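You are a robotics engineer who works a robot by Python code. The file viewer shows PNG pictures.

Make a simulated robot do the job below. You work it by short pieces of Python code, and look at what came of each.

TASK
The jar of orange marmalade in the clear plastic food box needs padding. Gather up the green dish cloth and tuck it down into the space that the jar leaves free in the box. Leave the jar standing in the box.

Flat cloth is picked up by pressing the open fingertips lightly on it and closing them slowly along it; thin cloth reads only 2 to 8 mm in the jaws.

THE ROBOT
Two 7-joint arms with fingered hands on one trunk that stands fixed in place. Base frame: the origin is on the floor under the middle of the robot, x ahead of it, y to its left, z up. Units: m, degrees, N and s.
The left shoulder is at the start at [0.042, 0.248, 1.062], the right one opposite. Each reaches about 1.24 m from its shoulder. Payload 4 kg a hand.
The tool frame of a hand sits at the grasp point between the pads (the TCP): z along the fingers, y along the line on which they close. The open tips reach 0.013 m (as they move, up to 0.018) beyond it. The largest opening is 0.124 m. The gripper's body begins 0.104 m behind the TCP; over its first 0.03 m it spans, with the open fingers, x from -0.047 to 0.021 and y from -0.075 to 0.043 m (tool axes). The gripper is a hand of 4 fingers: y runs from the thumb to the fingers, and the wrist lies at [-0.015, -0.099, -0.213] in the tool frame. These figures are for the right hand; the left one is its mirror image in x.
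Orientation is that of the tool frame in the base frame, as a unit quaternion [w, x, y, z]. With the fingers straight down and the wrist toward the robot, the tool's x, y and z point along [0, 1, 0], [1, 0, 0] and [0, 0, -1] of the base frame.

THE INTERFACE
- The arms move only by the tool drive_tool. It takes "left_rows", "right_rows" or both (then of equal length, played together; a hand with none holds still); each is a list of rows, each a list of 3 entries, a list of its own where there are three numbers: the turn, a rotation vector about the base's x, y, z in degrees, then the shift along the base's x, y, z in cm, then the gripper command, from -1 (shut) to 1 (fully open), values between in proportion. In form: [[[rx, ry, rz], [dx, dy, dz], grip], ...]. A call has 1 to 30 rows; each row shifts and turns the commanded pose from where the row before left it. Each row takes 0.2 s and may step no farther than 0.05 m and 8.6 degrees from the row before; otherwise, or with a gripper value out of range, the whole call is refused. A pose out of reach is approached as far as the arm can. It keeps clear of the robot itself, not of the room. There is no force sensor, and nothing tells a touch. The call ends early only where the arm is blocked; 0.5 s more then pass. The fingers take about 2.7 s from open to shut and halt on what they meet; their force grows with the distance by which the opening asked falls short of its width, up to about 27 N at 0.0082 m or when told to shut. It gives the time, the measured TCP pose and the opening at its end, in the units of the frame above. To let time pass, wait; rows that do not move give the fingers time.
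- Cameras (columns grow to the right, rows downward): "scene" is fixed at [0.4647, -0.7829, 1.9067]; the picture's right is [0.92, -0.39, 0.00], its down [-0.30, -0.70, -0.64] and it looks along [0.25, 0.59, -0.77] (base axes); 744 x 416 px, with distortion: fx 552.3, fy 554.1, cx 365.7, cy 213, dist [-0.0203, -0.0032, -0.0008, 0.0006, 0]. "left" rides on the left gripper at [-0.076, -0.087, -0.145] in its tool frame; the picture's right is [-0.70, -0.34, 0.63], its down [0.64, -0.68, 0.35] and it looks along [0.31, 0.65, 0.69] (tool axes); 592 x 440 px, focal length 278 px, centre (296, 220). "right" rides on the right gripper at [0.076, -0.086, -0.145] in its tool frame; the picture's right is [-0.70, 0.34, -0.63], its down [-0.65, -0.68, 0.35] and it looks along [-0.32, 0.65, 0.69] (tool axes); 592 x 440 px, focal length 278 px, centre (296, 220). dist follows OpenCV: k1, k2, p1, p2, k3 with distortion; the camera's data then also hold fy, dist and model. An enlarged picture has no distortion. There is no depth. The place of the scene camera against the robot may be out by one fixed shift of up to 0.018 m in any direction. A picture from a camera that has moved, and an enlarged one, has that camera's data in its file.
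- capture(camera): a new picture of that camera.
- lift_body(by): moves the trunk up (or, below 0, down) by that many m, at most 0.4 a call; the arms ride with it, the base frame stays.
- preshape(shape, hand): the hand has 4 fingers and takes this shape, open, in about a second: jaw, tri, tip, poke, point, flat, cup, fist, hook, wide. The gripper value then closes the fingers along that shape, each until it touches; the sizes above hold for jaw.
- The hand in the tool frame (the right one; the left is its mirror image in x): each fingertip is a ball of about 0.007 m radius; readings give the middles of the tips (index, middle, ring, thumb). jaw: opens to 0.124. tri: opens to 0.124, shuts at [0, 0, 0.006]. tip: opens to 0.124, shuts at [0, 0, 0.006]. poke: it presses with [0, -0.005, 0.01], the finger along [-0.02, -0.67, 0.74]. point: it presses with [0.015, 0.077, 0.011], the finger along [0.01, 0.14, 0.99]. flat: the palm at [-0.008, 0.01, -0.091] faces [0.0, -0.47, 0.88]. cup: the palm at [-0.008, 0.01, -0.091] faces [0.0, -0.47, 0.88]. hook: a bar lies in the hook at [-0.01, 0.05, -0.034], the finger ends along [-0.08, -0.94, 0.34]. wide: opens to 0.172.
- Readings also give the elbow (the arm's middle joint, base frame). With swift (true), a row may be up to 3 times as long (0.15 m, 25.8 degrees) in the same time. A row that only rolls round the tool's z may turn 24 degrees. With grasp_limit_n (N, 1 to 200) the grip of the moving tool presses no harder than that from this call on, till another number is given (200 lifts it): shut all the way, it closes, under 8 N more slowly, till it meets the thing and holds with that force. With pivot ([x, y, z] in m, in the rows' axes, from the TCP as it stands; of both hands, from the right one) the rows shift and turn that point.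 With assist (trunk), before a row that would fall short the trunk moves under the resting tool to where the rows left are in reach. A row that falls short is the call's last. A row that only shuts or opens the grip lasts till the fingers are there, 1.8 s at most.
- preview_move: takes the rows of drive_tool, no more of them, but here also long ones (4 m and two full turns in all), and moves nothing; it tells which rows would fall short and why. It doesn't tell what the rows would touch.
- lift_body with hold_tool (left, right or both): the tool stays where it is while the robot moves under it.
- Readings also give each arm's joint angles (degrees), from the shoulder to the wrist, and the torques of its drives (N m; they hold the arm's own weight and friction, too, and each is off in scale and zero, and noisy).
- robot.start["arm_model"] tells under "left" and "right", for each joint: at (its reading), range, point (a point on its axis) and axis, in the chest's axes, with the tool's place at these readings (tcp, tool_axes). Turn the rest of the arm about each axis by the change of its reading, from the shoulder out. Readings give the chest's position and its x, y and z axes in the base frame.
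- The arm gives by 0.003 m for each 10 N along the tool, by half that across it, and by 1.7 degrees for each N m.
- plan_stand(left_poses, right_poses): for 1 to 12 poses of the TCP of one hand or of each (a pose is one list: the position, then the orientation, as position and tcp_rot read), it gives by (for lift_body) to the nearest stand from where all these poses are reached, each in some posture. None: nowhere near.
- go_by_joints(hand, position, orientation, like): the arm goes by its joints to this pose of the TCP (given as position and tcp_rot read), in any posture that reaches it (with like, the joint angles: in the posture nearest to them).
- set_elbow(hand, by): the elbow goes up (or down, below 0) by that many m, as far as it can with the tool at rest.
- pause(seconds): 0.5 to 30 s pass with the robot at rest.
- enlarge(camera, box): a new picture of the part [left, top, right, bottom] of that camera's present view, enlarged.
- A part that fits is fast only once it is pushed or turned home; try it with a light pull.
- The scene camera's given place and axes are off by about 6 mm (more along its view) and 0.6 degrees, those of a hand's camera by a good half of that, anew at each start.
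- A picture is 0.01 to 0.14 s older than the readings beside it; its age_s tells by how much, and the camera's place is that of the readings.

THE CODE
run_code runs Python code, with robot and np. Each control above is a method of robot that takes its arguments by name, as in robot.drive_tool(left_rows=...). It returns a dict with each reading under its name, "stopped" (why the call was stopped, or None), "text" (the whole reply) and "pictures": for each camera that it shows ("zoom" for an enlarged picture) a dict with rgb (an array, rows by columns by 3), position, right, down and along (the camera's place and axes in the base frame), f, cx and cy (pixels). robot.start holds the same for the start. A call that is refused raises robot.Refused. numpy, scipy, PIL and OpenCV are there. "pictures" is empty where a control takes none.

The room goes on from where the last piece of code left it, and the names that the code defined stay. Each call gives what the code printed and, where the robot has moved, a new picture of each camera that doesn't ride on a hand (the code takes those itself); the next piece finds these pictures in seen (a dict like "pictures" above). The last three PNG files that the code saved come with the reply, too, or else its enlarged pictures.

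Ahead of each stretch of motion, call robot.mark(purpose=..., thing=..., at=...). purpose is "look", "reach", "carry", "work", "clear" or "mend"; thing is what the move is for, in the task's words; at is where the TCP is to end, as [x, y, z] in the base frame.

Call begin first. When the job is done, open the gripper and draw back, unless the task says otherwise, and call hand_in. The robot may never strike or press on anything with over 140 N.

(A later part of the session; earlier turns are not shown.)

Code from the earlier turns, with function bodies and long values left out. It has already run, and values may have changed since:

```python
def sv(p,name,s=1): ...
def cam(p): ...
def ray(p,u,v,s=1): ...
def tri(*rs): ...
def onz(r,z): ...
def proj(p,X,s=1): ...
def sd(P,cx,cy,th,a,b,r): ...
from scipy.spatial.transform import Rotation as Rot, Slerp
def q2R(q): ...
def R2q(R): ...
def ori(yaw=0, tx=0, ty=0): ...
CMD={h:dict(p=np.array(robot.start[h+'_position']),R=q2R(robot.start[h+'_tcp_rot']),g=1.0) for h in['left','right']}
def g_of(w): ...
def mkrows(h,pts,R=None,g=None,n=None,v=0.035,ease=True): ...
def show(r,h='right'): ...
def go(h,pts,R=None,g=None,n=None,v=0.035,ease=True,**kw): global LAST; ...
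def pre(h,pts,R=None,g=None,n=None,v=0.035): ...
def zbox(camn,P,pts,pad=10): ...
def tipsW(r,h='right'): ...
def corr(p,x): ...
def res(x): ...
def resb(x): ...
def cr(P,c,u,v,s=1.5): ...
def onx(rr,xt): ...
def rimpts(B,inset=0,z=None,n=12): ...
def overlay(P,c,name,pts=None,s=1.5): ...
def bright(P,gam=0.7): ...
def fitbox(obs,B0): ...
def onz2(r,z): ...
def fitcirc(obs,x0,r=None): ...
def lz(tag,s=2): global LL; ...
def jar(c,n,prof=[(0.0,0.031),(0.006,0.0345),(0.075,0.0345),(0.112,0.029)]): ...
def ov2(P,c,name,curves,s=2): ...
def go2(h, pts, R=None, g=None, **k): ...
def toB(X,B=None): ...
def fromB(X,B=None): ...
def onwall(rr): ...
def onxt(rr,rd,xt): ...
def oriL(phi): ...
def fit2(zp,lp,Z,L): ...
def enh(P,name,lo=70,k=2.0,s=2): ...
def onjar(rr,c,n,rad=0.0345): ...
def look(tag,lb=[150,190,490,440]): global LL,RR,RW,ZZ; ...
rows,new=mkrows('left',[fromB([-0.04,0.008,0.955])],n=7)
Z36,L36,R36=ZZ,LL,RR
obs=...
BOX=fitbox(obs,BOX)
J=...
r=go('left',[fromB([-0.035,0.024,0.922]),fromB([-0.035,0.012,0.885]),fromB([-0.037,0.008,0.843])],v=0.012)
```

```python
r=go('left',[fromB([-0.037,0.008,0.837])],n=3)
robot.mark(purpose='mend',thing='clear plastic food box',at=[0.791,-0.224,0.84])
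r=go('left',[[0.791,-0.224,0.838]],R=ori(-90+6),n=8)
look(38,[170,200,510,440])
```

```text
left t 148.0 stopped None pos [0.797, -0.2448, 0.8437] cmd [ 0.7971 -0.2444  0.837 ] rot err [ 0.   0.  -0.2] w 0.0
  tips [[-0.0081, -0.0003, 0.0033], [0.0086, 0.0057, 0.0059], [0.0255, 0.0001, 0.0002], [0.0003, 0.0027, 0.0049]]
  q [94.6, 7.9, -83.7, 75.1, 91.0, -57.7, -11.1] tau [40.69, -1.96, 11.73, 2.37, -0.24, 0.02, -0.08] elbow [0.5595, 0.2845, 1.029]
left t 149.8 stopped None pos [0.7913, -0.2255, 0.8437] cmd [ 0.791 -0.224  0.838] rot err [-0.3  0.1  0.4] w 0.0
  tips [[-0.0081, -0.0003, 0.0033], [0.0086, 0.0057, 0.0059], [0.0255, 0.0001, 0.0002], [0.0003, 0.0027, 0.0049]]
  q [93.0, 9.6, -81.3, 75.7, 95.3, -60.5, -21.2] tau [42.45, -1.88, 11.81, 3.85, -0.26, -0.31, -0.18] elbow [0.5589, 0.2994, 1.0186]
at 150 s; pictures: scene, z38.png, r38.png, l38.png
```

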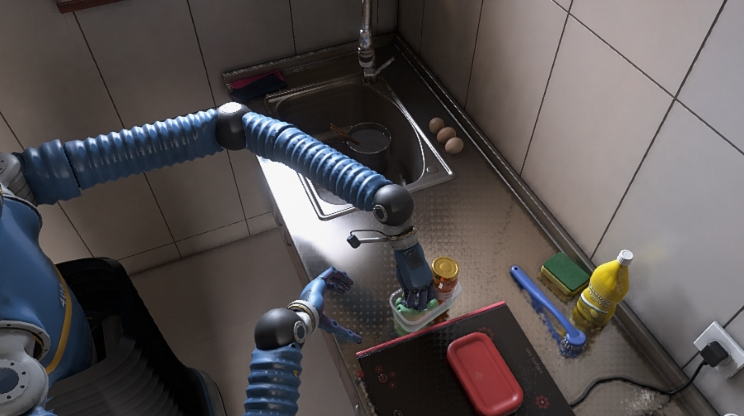

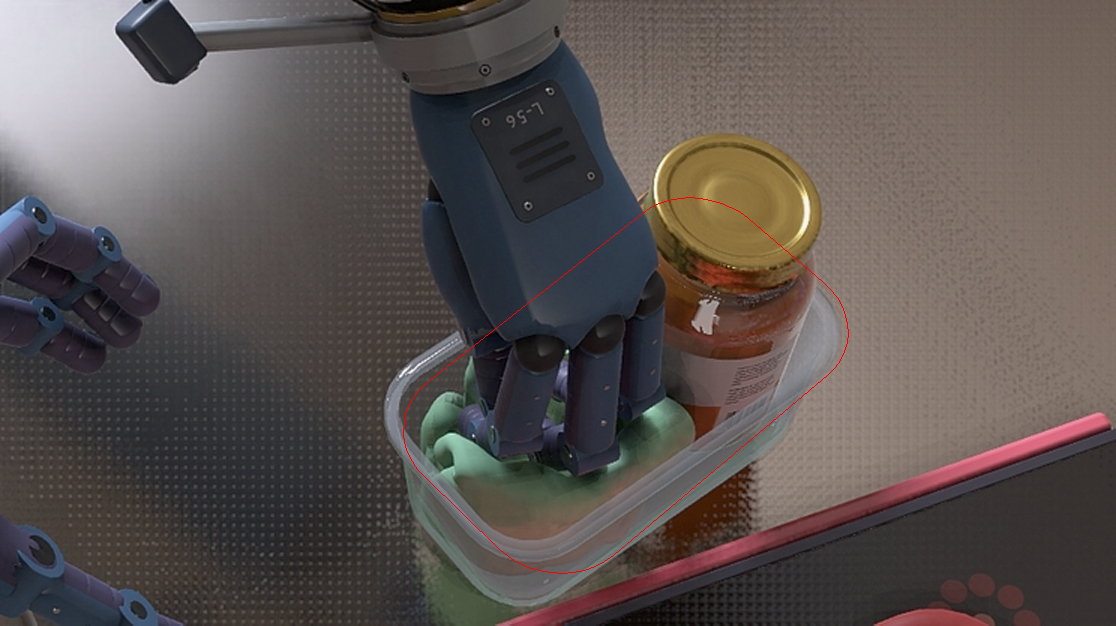

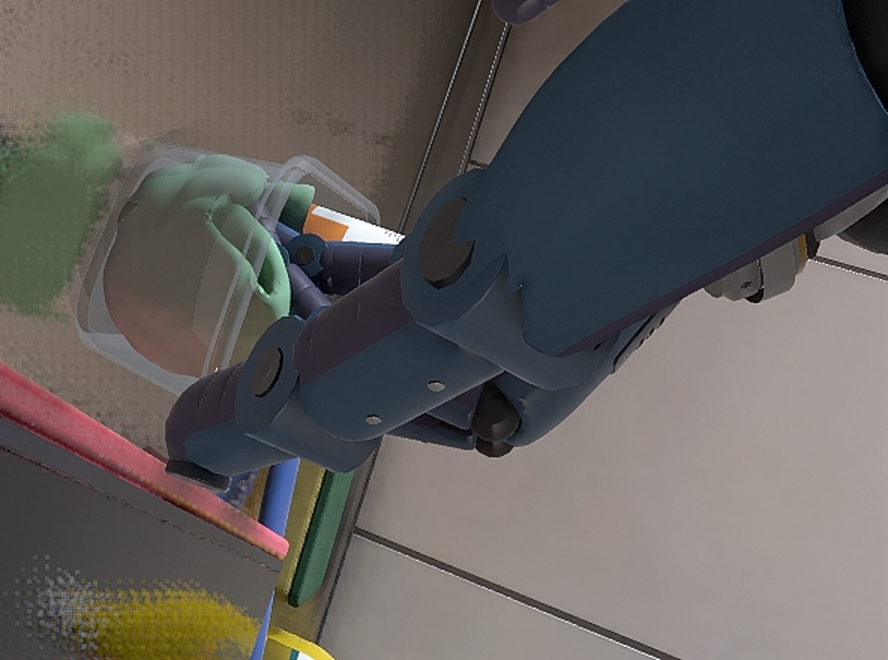

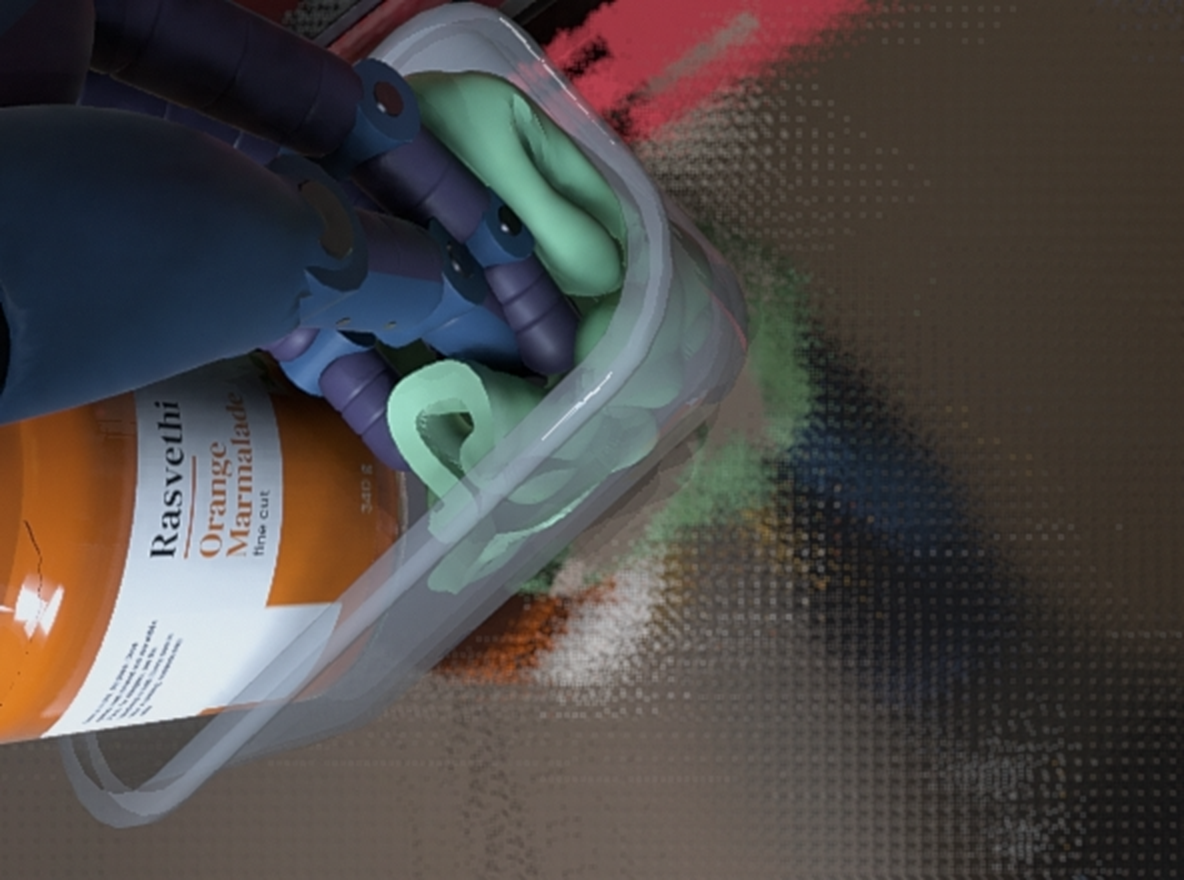

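```python
robot.mark(purpose='clear',thing='green dish cloth',at=[0.788,-0.22,0.945])
r=go('left',[[0.79,-0.225,0.87],[0.788,-0.22,0.945]],v=0.015)
r=robot.pause(seconds=1.0)
look(39,[170,200,510,440])
```

```text
left t 152.5 stopped None pos [0.7892, -0.2198, 0.9475] cmd [ 0.788 -0.22   0.945] rot err [-0.   0.3  0.3] w 0.0
  tips [[-0.0081, 0.0031, 0.0052], [0.0088, 0.0061, 0.0056], [0.0255, 0.0037, 0.0], [0.0013, -0.001, 0.0044]]
  q [98.8, 9.5, -78.1, 75.5, 98.9, -66.2, -19.4] tau [49.55, -1.11, 16.93, 1.49, -0.01, 1.09, -0.16] elbow [0.5583, 0.2985, 1.0719]
at 157 s; pictures: scene, z39.png, r39.png, l39.png
```

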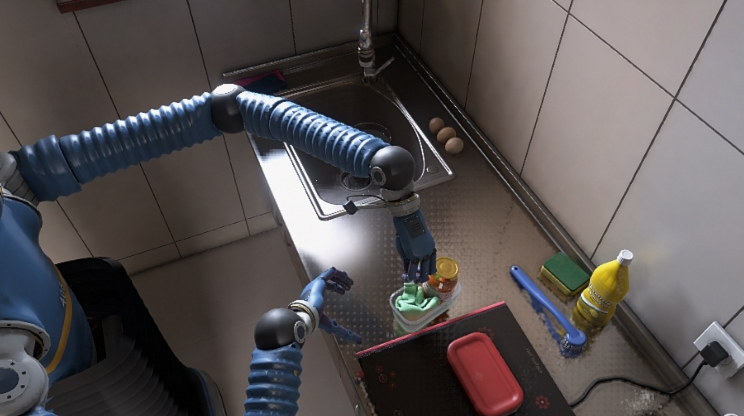

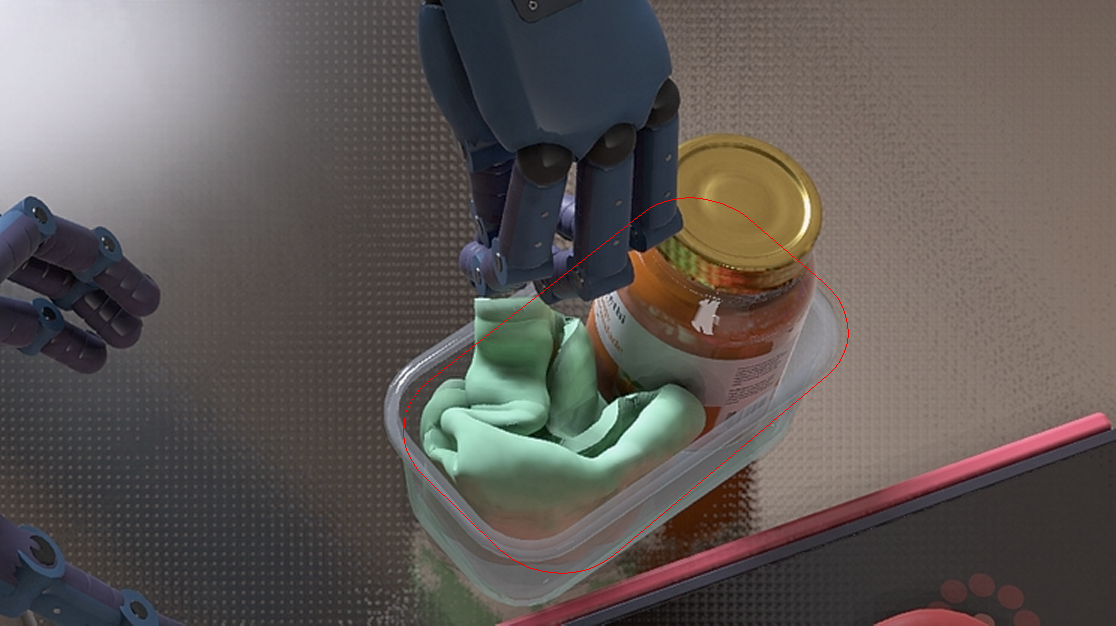

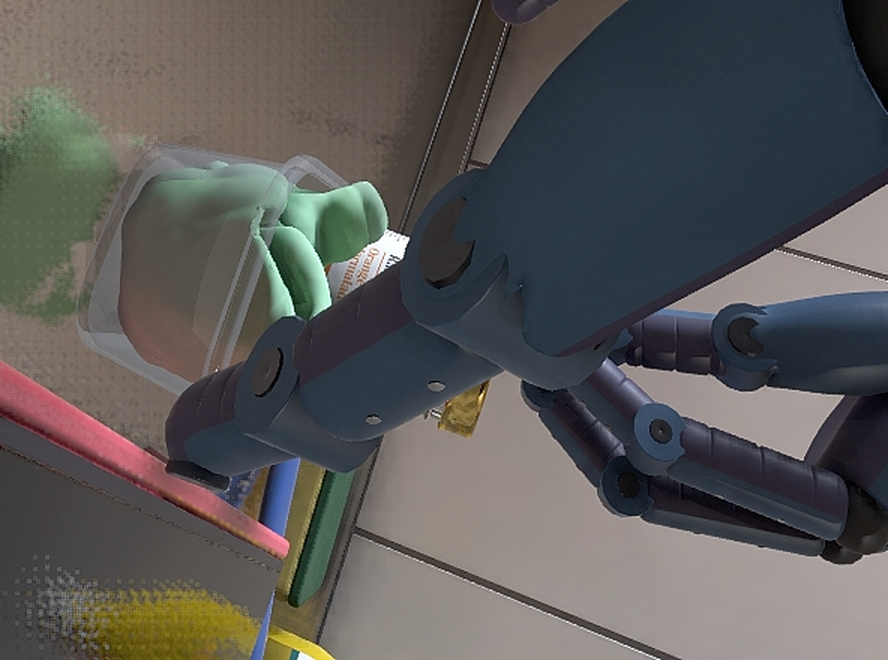

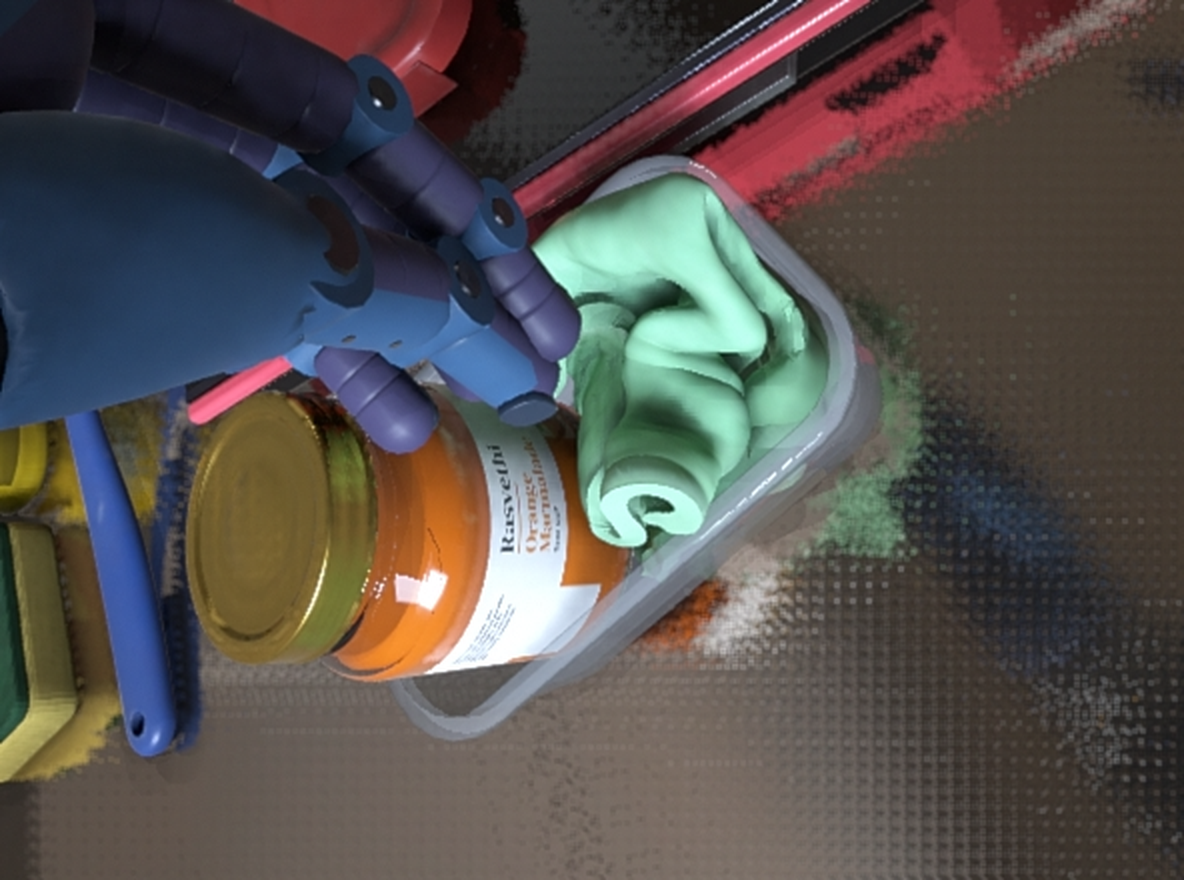

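```python
Z39,L39,R39=ZZ,LL,RR
obs=[(Z39,'s',[(385,410),(395,375),(440,342),(402,455),(460,525),(495,550),(535,556),(575,545),(700,460),(810,378),(838,335),(830,295)]),(L39,'l',[(x*.75,y*.75) for x,y in [(392,682),(420,725),(460,740),(500,722),(620,615),(760,500),(845,420),(856,370),(840,310),(760,218),(700,165),(660,156),(610,180)]])]
BOX=fitbox(obs,BOX)
for P,c,pts in obs: print(sd(np.array([onz2(cr(P,c,*p),BOX[6]) for p in pts]),*BOX[:6]).round(4))
for n,o in {'roll end':[(Z39,'s',510,298,1.5),(L39,'l',650,505,2),(R39,'r',378,205,1.5)],'roll end near':[(Z39,'s',476,300,1.5),(L39,'l',700,510,2)],'roll base':[(Z39,'s',505,385,1.5),(L39,'l',700,400,2)],'fold':[(Z39,'s',540,410,1.5),(L39,'l',635,345,2)],'elbow':[(Z39,'s',455,465,1.5),(L39,'l',708,195,2)],'near ridge':[(Z39,'s',450,415,1.5),(L39,'l',755,340,2)],'side':[(Z39,'s',590,462,1.5),(L39,'l',550,255,2)]}.items():
    X,e=tri(*[cr(*a) for a in o]);print(n,X,toB(X).round(3),e)
for z in [0.85,0.86,0.875]: print(toB(onz(cr(Z39,'s',685,400),z)).round(3))
J=fitcirc([(Z39,'s',[(738,134),(822,208),(752,270),(797,154),(803,251),(700,258)]),(L39,'l',[(x*.75,y*.75) for x,y in [(187,530),(205,440),(262,392),(260,663),(208,620),(330,530),(315,615),(315,435)]])],[.88,-.22,.923,0,0,.029]);print(toB(J[:3]))
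Zc=robot.enlarge(camera='scene',box=[385,270,455,330])['pictures']['zoom'];sv(Zc,'o1.png',1.8)
Lc=robot.enlarge(camera='left',box=[290,230,430,380])['pictures']['zoom'];sv(bright(Lc,1.3),'o2.png',2)
```

```text
box [ 0.8313 -0.2342  0.2366] 13.6 0.0021
[-0.0011 -0.0009 -0.0015  0.0002  0.0013  0.001   0.0005  0.0007  0.0013
 -0.0003  0.0004  0.0019]
[-0.0004  0.0005  0.0006  0.0002  0.      0.0014  0.0021  0.0012 -0.0001
 -0.     -0.0004  0.0001 -0.0012]
roll end [ 0.804  -0.2022  0.876 ] [-0.019  0.037  0.876] [0.0021, 0.0008, 0.0019]
roll end near [ 0.7948 -0.1974  0.8707] [-0.027  0.044  0.871] [0.0003, 0.0003]
roll base [ 0.7921 -0.2247  0.854 ] [-0.036  0.018  0.854] [0.0023, 0.0023]
fold [ 0.7978 -0.2425  0.8618] [-0.035 -0.     0.862] [0.001, 0.001]
elbow [ 0.7568 -0.2589  0.8785] [-0.078 -0.007  0.878] [0.0002, 0.0002]
near ridge [ 0.7694 -0.2297  0.8579] [-0.059  0.019  0.858] [0.0007, 0.0007]
side [ 0.8034 -0.2725  0.8725] [-0.036 -0.031  0.872] [0.0015, 0.0015]
[ 0.016 -0.023  0.85 ]
[ 0.011 -0.027  0.86 ]
[ 0.003 -0.033  0.875]
[ 0.8783 -0.2266  0.9254  0.1225  0.0364  0.0299] 0.0018
[ 0.04747986 -0.00369092  0.92544696]
at 161 s; pictures: o1.png, o2.png
```

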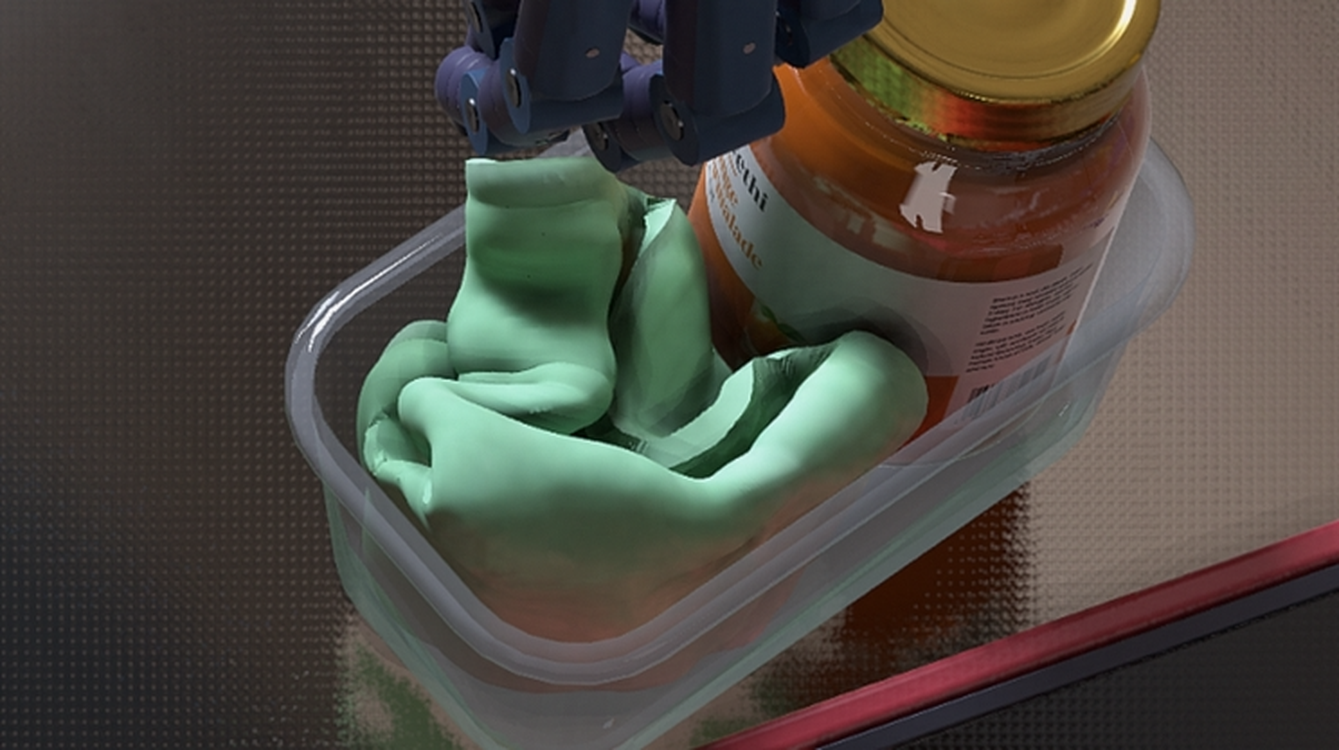

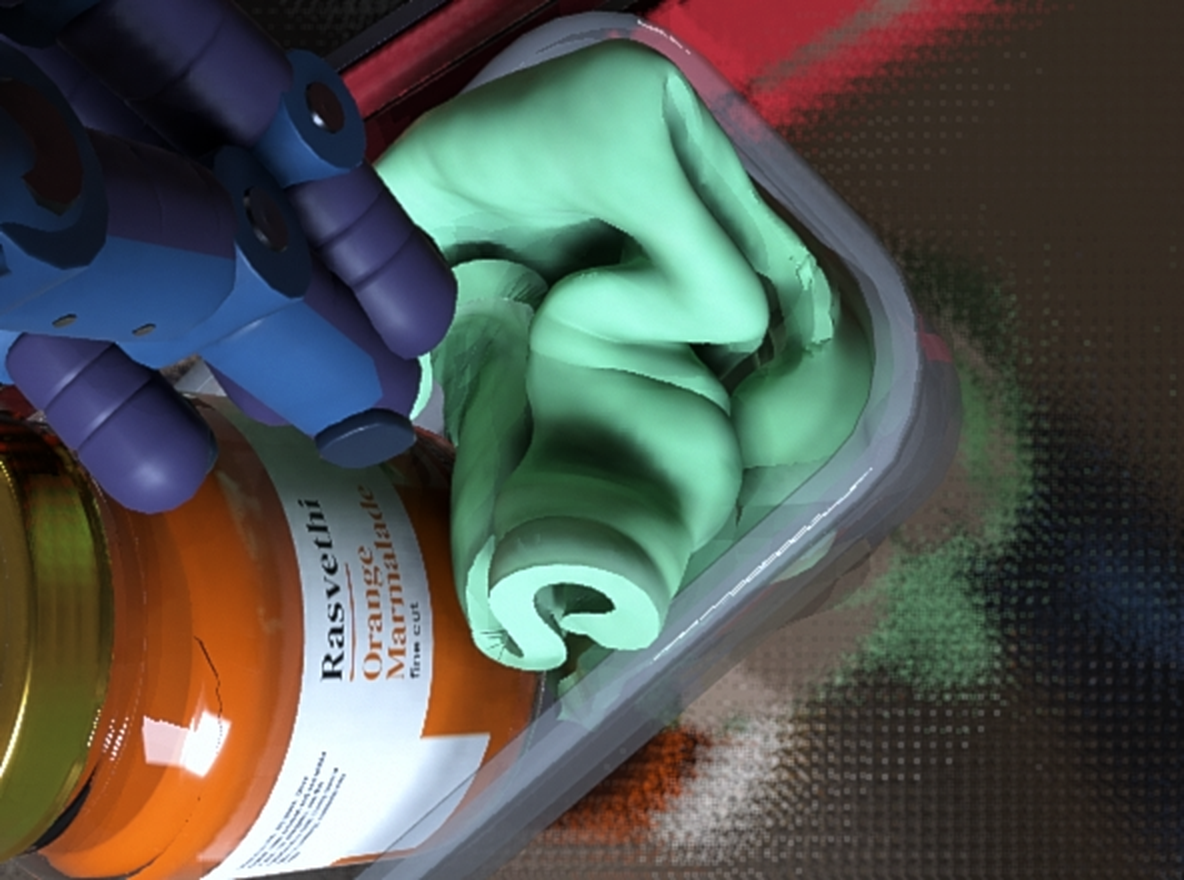

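```python
th=np.degrees(BOX[2])
robot.mark(purpose='work',thing='green dish cloth',at=fromB([-0.033,0.022,0.843]).round(3).tolist())
r=go('left',[fromB([-0.033,0.038,0.895]),fromB([-0.033,0.026,0.872]),fromB([-0.033,0.022,0.84])],R=ori(-90+th-6),v=0.012)
print([toB(t).round(3) for t in tipsW(r,'left')])
look(40,[170,200,510,440])
```

```text
left t 163.9 stopped None pos [0.793, -0.2213, 0.844] cmd [ 0.7941 -0.2205  0.84  ] rot err [-0.2 -0.   0.1] w 0.0
  tips [[-0.0078, -0.0003, 0.0039], [0.0077, 0.0059, 0.0071], [0.0248, 0.0001, -0.0005], [0.0009, 0.0022, 0.0052]]
  q [93.8, 10.1, -81.8, 76.2, 94.8, -60.1, -19.5] tau [45.08, -1.38, 14.1, 2.31, -0.61, 0.42, -0.26] elbow [0.5585, 0.3035, 1.0189]
[array([-0.042,  0.023,  0.84 ]), array([-0.027,  0.015,  0.837]), array([-0.01 ,  0.019,  0.844]), array([-0.034,  0.019,  0.839])]
at 164 s; pictures: scene, z40.png, r40.png, l40.png
```

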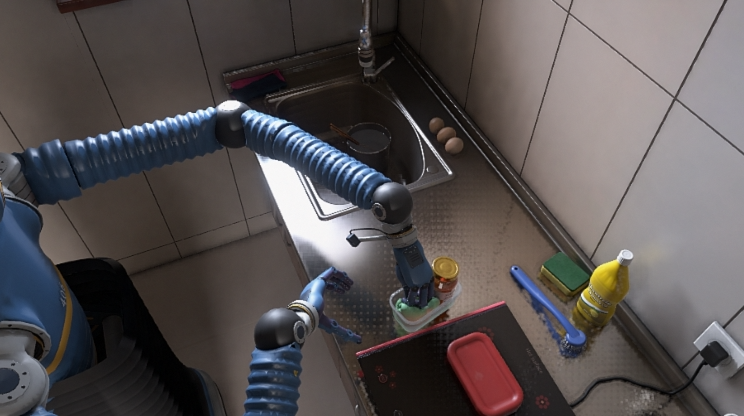

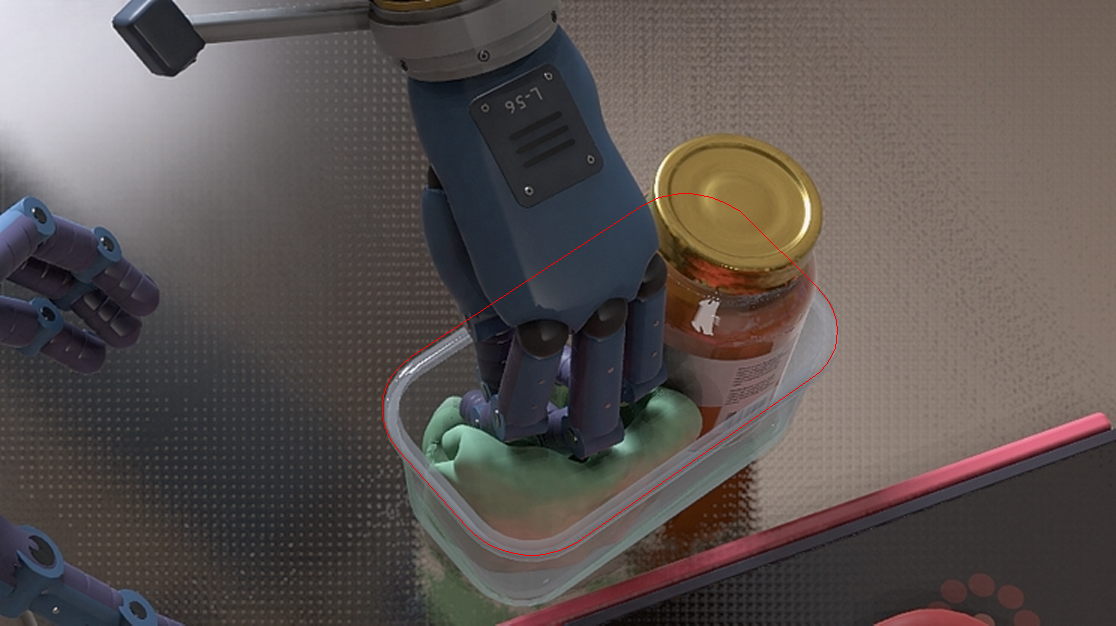

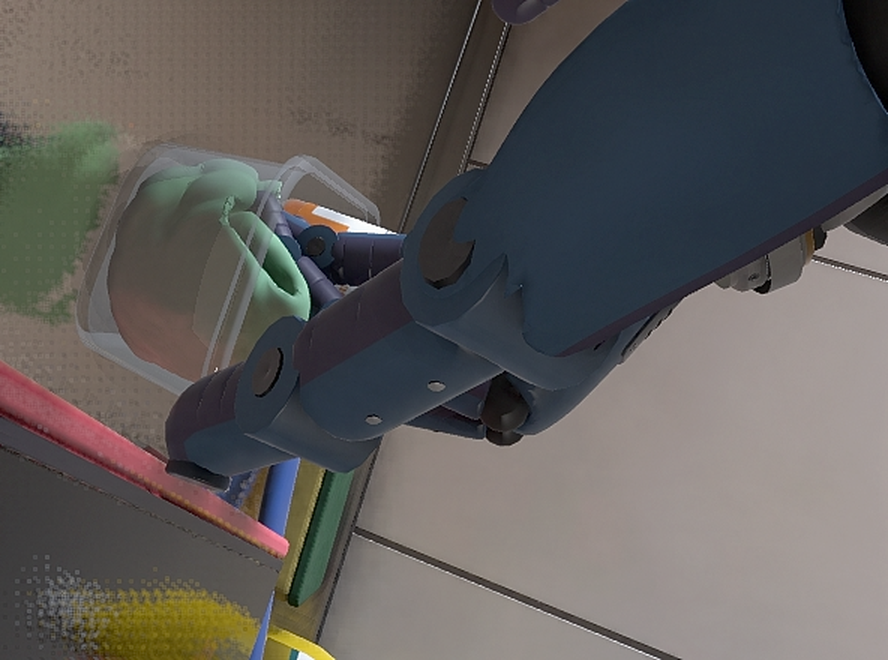

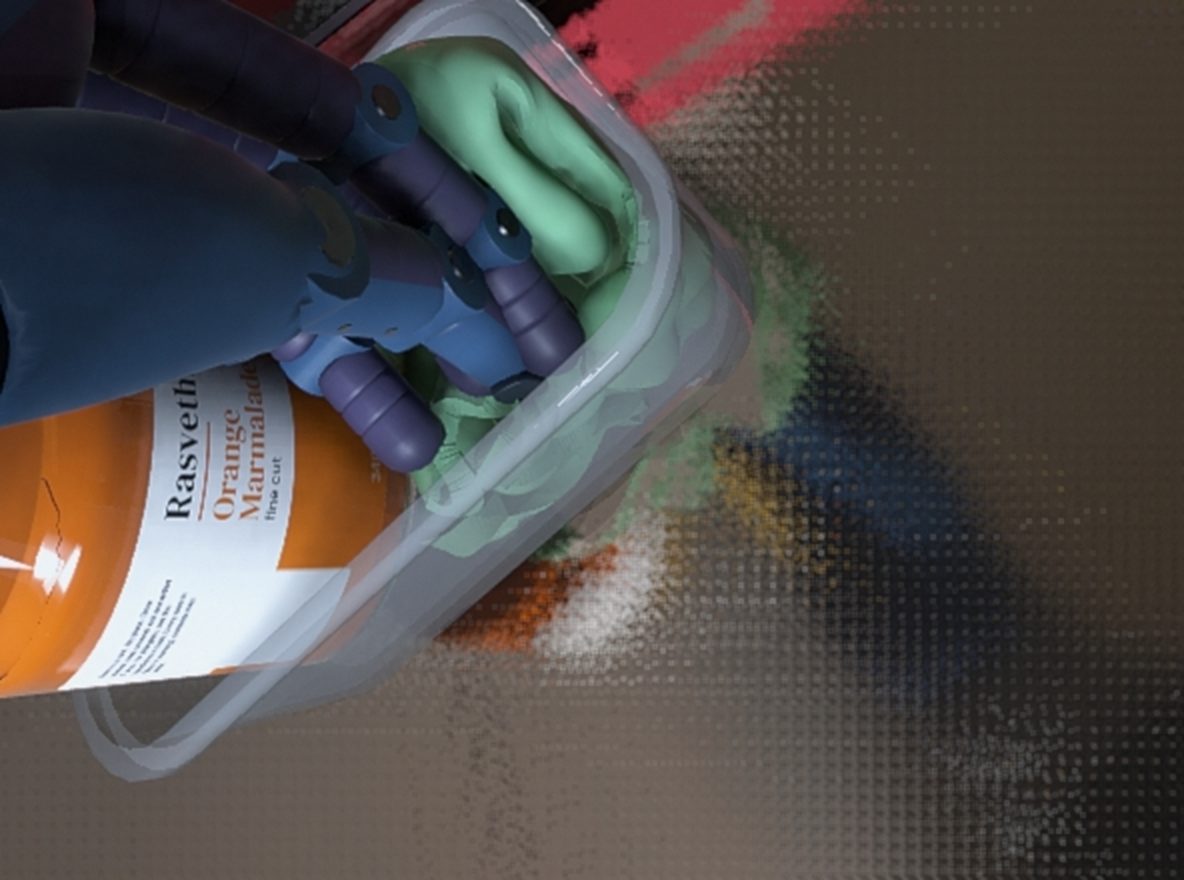

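```python
r=go('left',[fromB([-0.033,0.023,0.833])],n=3)
RT=Rot.from_rotvec(np.radians(-28)*np.array([np.cos(BOX[2]),np.sin(BOX[2]),0]))*ori(-90+th)
rows1,new1=mkrows('left',[fromB([-0.034,0.02,0.885])],n=5);keep=CMD['left'];CMD['left']=new1
rows2,new2=mkrows('left',[fromB([-0.04,0.005,0.903]),fromB([-0.046,-0.018,0.897])],RT,n=8);CMD['left']=keep
rowsR,newR=mkrows('right',[[0.56,-0.28,0.98]],n=13)
for w in rowsR:w[2]=1.0
newR['g']=1.0
pv=robot.preview_move(left_rows=rows1+rows2,right_rows=rowsR)['text'];print(pv)
if 'every row is in reach' in pv:
    robot.mark(purpose='reach',thing='green dish cloth',at=fromB([-0.046,-0.015,0.85]).round(3).tolist())
    r=robot.drive_tool(left_rows=rows1+rows2,right_rows=rowsR);CMD['left']=new2;CMD['right']=newR;show(r,'left');show(r)
    print([toB(t).round(3) for t in tipsW(r,'left')])
    look(41,[170,200,510,440])
```

```text
left t 164.9 stopped None pos [0.7935, -0.2193, 0.8402] cmd [ 0.7939 -0.2195  0.833 ] rot err [-0.4 -0.1  0. ] w 0.0
  tips [[-0.0078, -0.0003, 0.0039], [0.0078, 0.0062, 0.006], [0.0248, 0.0001, -0.0005], [0.0009, 0.0022, 0.0052]]
  q [93.3, 10.2, -81.7, 76.4, 94.5, -59.7, -19.7] tau [40.09, 0.51, 9.49, 2.24, -0.79, -0.59, -0.35] elbow [0.5581, 0.3019, 1.0154]
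every row is in reach
left fingertips at the last pose, as now bent (base frame): [[0.783, -0.265, 0.895], [0.8, -0.268, 0.896], [0.815, -0.256, 0.899], [0.793, -0.266, 0.896]]
right fingertips at the last pose, as now bent (base frame): [[0.565, -0.219, 0.972], [0.577, -0.221, 0.984], [0.585, -0.221, 0.999], [0.553, -0.339, 0.978]]
left t 168.0 stopped None pos [0.7918, -0.2616, 0.8993] cmd [ 0.7908 -0.2624  0.897 ] rot err [ 0.  -0.   0.1] w 0.0
  tips [[-0.0077, 0.0026, 0.0055], [0.0087, 0.0055, 0.0058], [0.0242, 0.0039, -0.0003], [0.0013, -0.0016, 0.0054]]
  q [86.2, 15.1, -74.2, 85.6, 90.0, -36.9, -14.7] tau [49.24, -2.53, 18.37, 5.26, -0.21, 1.54, 0.11] elbow [0.5414, 0.3515, 0.9598]
right t 168.0 stopped None pos [0.5578, -0.2783, 0.9823] cmd [ 0.56 -0.28  0.98] rot err [ 0.2 -0.1  0.1] w 0.1161
  tips [[0.0087, 0.0689, 0.0049], [-0.0086, 0.0699, 0.0042], [-0.0254, 0.0703, 0.0002], [-0.0003, -0.069, 0.0009]]
  q [74.0, 79.7, -49.5, 143.6, 74.4, -52.8, -27.8] tau [18.15, 9.48, 13.49, -1.11, -0.4, 0.72, -0.3] elbow [0.1604, -0.7555, 1.0348]
[array([-0.053, -0.022,  0.896]), array([-0.036, -0.025,  0.897]), array([-0.021, -0.021,  0.901]), array([-0.044, -0.019,  0.894])]
at 171 s; pictures: scene, z41.png, r41.png, l41.png
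```

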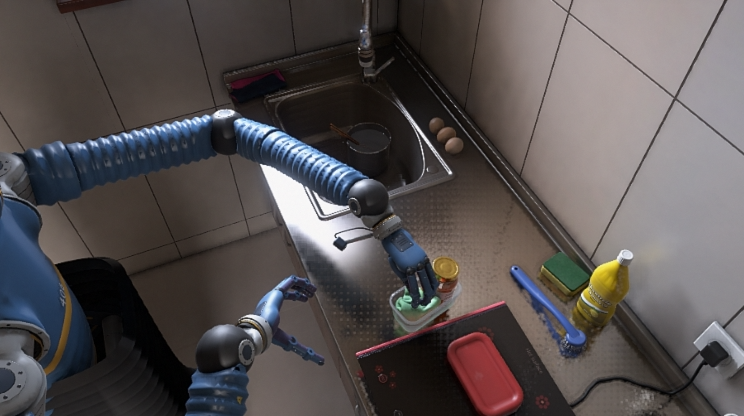

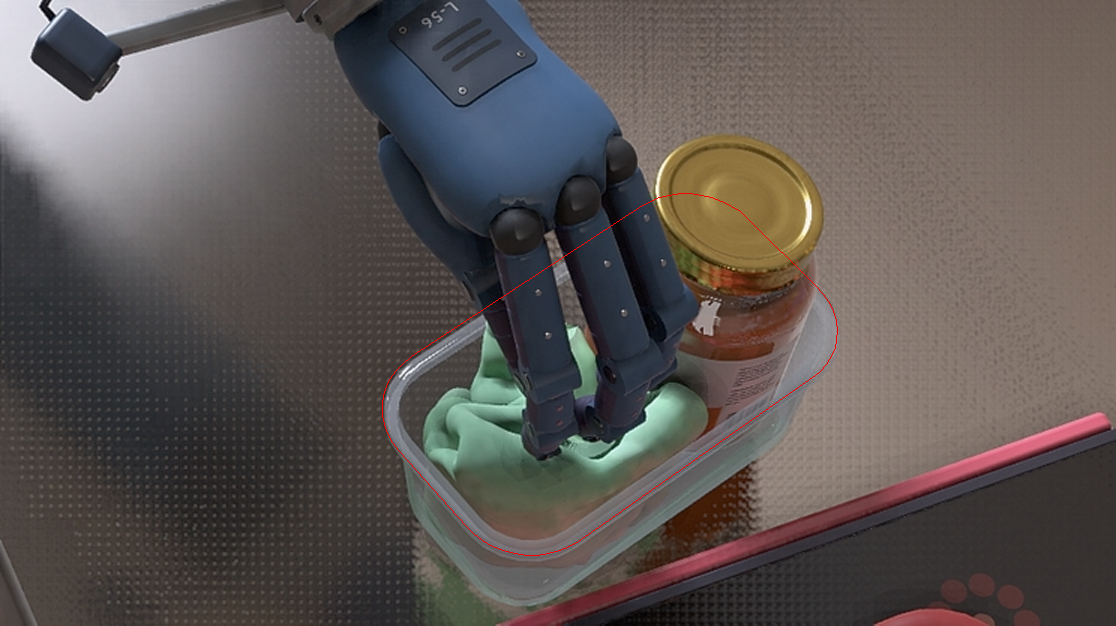

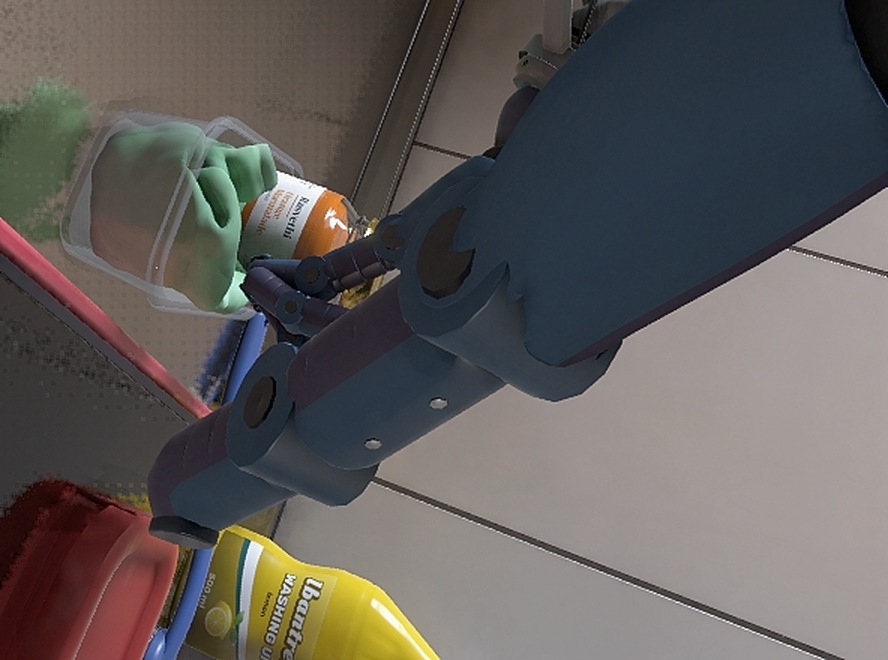

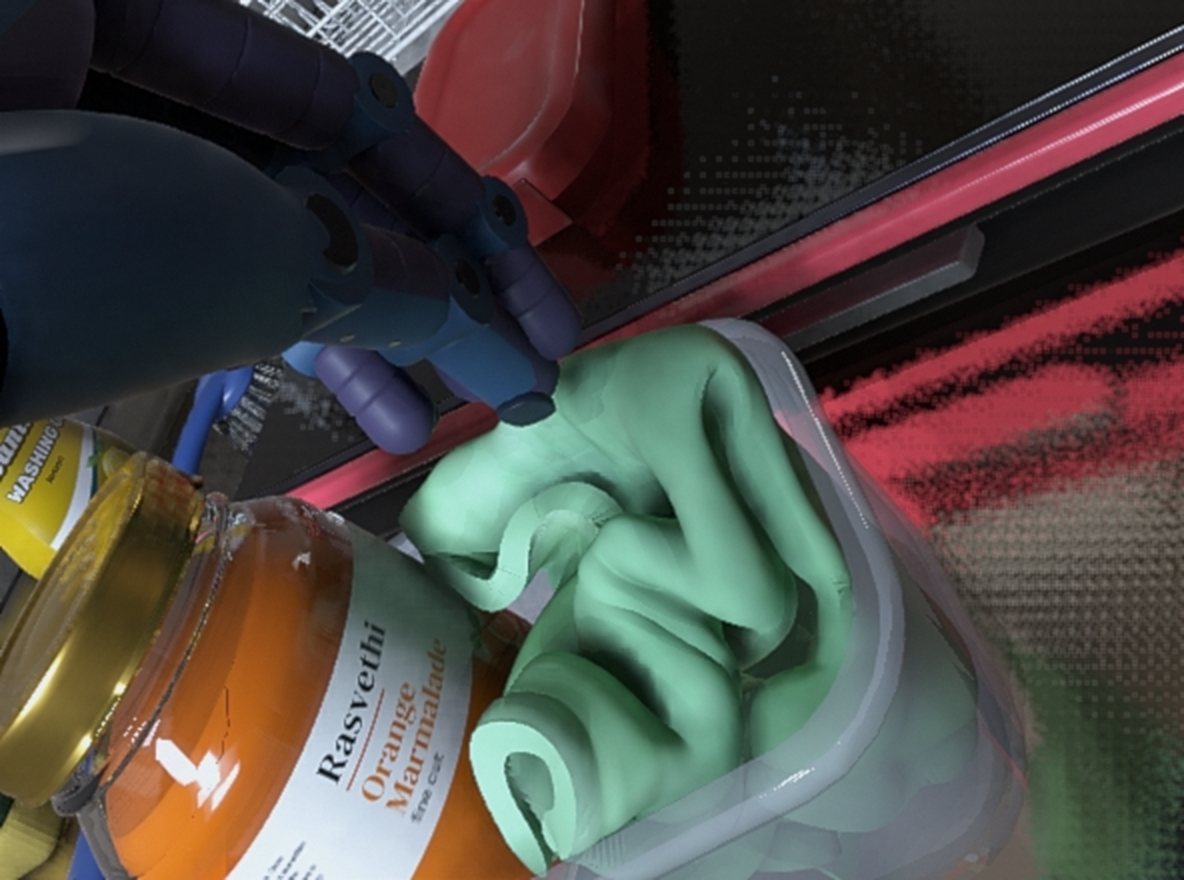

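```python
robot.mark(purpose='work',thing='green dish cloth',at=fromB([-0.04,-0.01,0.84]).round(3).tolist())
r=go('left',[fromB([-0.043,-0.02,0.877]),fromB([-0.041,-0.013,0.857]),fromB([-0.04,-0.01,0.838])],v=0.01)
print([toB(t).round(3) for t in tipsW(r,'left')])
def look(tag,lb=[170,200,510,440]):
    global RR,ZZ,LL,RW
    ZZ=robot.enlarge(camera='scene',box=[375,250,470,335])['pictures']['zoom']; ov2(bright(ZZ,0.85),'s',f'z{tag}.png',[rimpts(BOX)],1.5)
    RR=robot.enlarge(camera='right',box=[180,255,300,355])['pictures']['zoom'];sv(bright(RR,0.8),f'r{tag}.png',1.5)
    LL=robot.enlarge(camera='left',box=lb)['pictures']['zoom']; sv(LL,f'l{tag}.png',2)
look(42)
```

```text
left t 174.0 stopped None pos [0.7962, -0.253, 0.8417] cmd [ 0.7948 -0.2533  0.838 ] rot err [ 0.  -0.3  0.1] w 0.0
  tips [[-0.0074, -0.0024, 0.0031], [0.0089, 0.0066, 0.0066], [0.0251, -0.0001, 0.0002], [0.0026, 0.0058, 0.004]]
  q [82.5, 15.9, -75.0, 85.0, 90.1, -34.8, -18.7] tau [44.22, -0.48, 15.89, 2.48, -0.21, 0.24, -0.24] elbow [0.5348, 0.3609, 0.9291]
[array([-0.046, -0.009,  0.838]), array([-0.03 , -0.019,  0.839]), array([-0.013, -0.01 ,  0.842]), array([-0.036, -0.017,  0.841])]
at 177 s; pictures: scene, z42.png, r42.png, l42.png
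```

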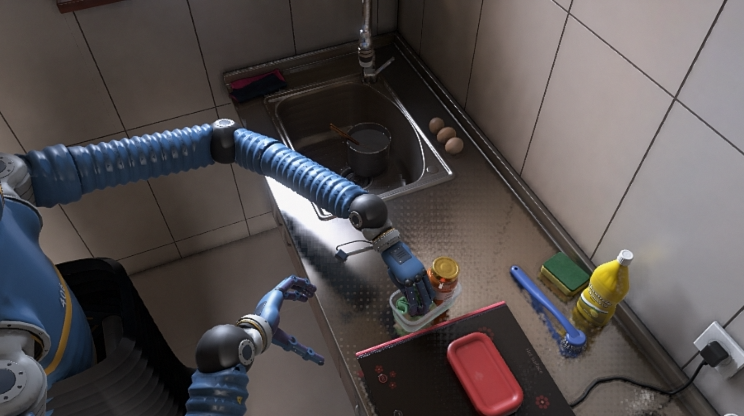

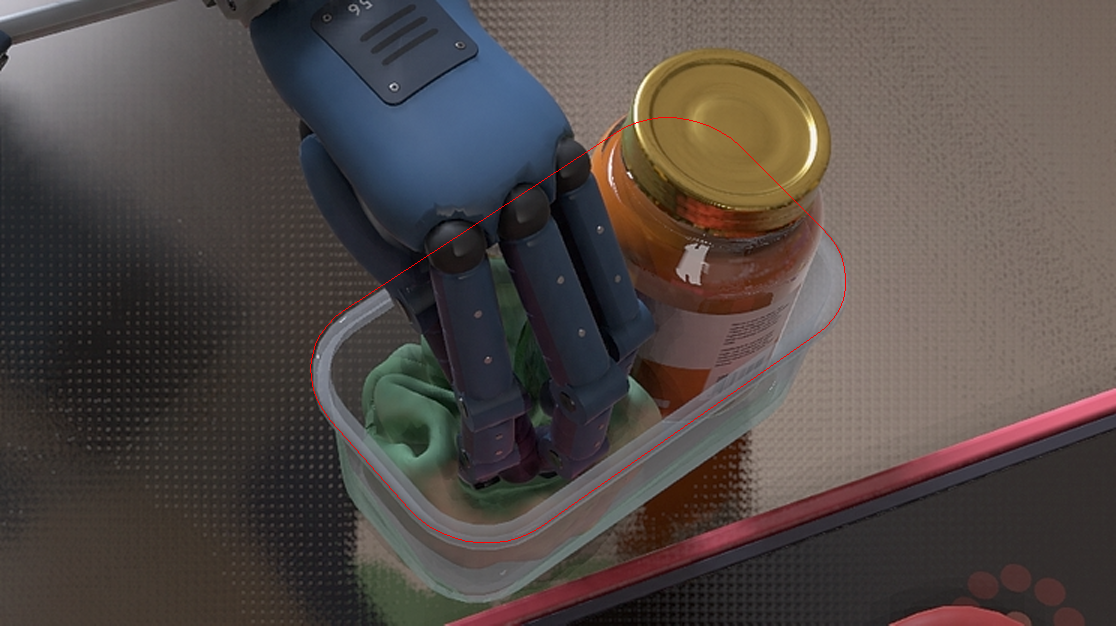

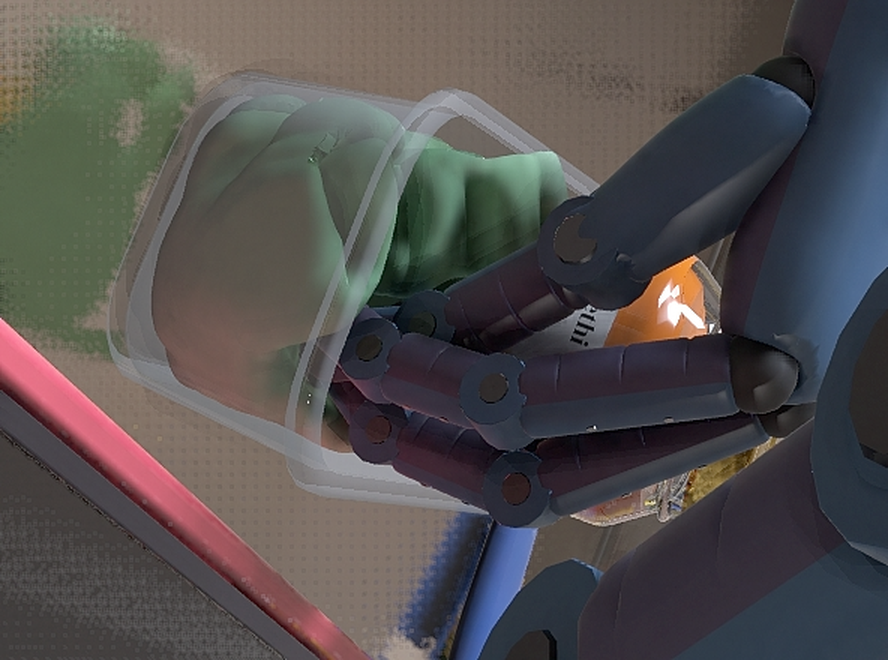

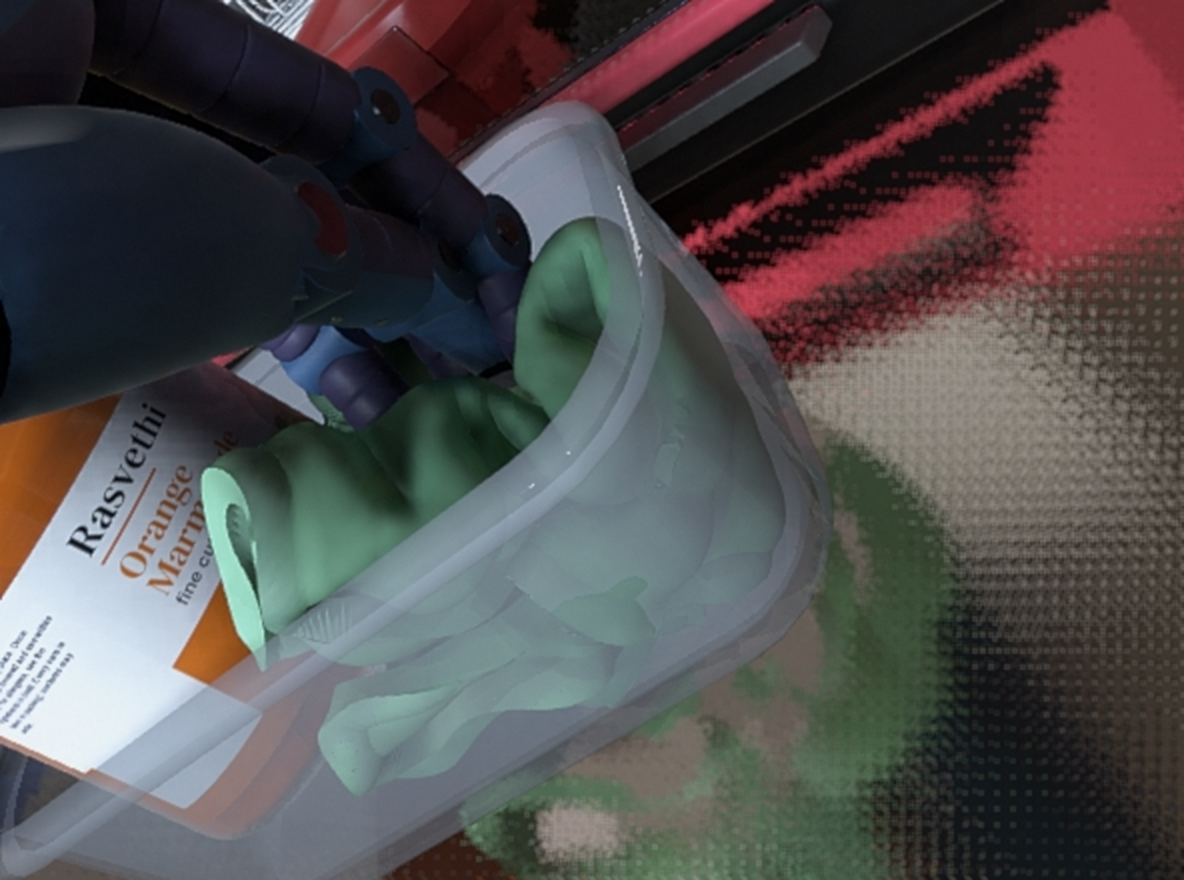

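```python
r=go('left',[fromB([-0.04,-0.009,0.832])],n=3)
robot.mark(purpose='clear',thing='green dish cloth',at=fromB([-0.04,0.02,0.94]).round(3).tolist())
rows1,new1=mkrows('left',[fromB([-0.04,-0.006,0.885])],n=6);keep=CMD['left'];CMD['left']=new1
rows2,new2=mkrows('left',[fromB([-0.04,0.02,0.945])],ori(-90+th-6),n=7);CMD['left']=new2
r=robot.drive_tool(left_rows=rows1+rows2);show(r,'left')
r=robot.pause(seconds=1.0)
look(43)
```

```text
left t 180.0 stopped None pos [0.7949, -0.2523, 0.8387] cmd [ 0.7945 -0.2523  0.832 ] rot err [-0.1 -0.3  0.1] w 0.0
  tips [[-0.0074, -0.0024, 0.0031], [0.0089, 0.0066, 0.0066], [0.0251, -0.0001, 0.0002], [0.0021, 0.0072, 0.0039]]
  q [82.2, 16.0, -75.1, 85.1, 89.9, -34.5, -18.9] tau [41.3, 0.16, 14.09, 3.83, -0.34, -0.17, -0.06] elbow [0.5365, 0.3581, 0.923]
left t 183.5 stopped None pos [0.787, -0.2232, 0.9479] cmd [ 0.7878 -0.2241  0.945 ] rot err [-0.   0.1  0.1] w 0.0
  tips [[-0.0075, 0.001, 0.004], [0.0085, 0.0079, 0.0065], [0.0247, 0.0037, -0.0001], [0.0014, 0.0039, 0.0036]]
  q [99.8, 9.4, -79.0, 75.7, 98.7, -65.3, -17.5] tau [49.19, -0.76, 17.19, 3.0, -0.11, 1.08, -0.16] elbow [0.5607, 0.2976, 1.0758]
at 188 s; pictures: scene, z43.png, r43.png, l43.png
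```

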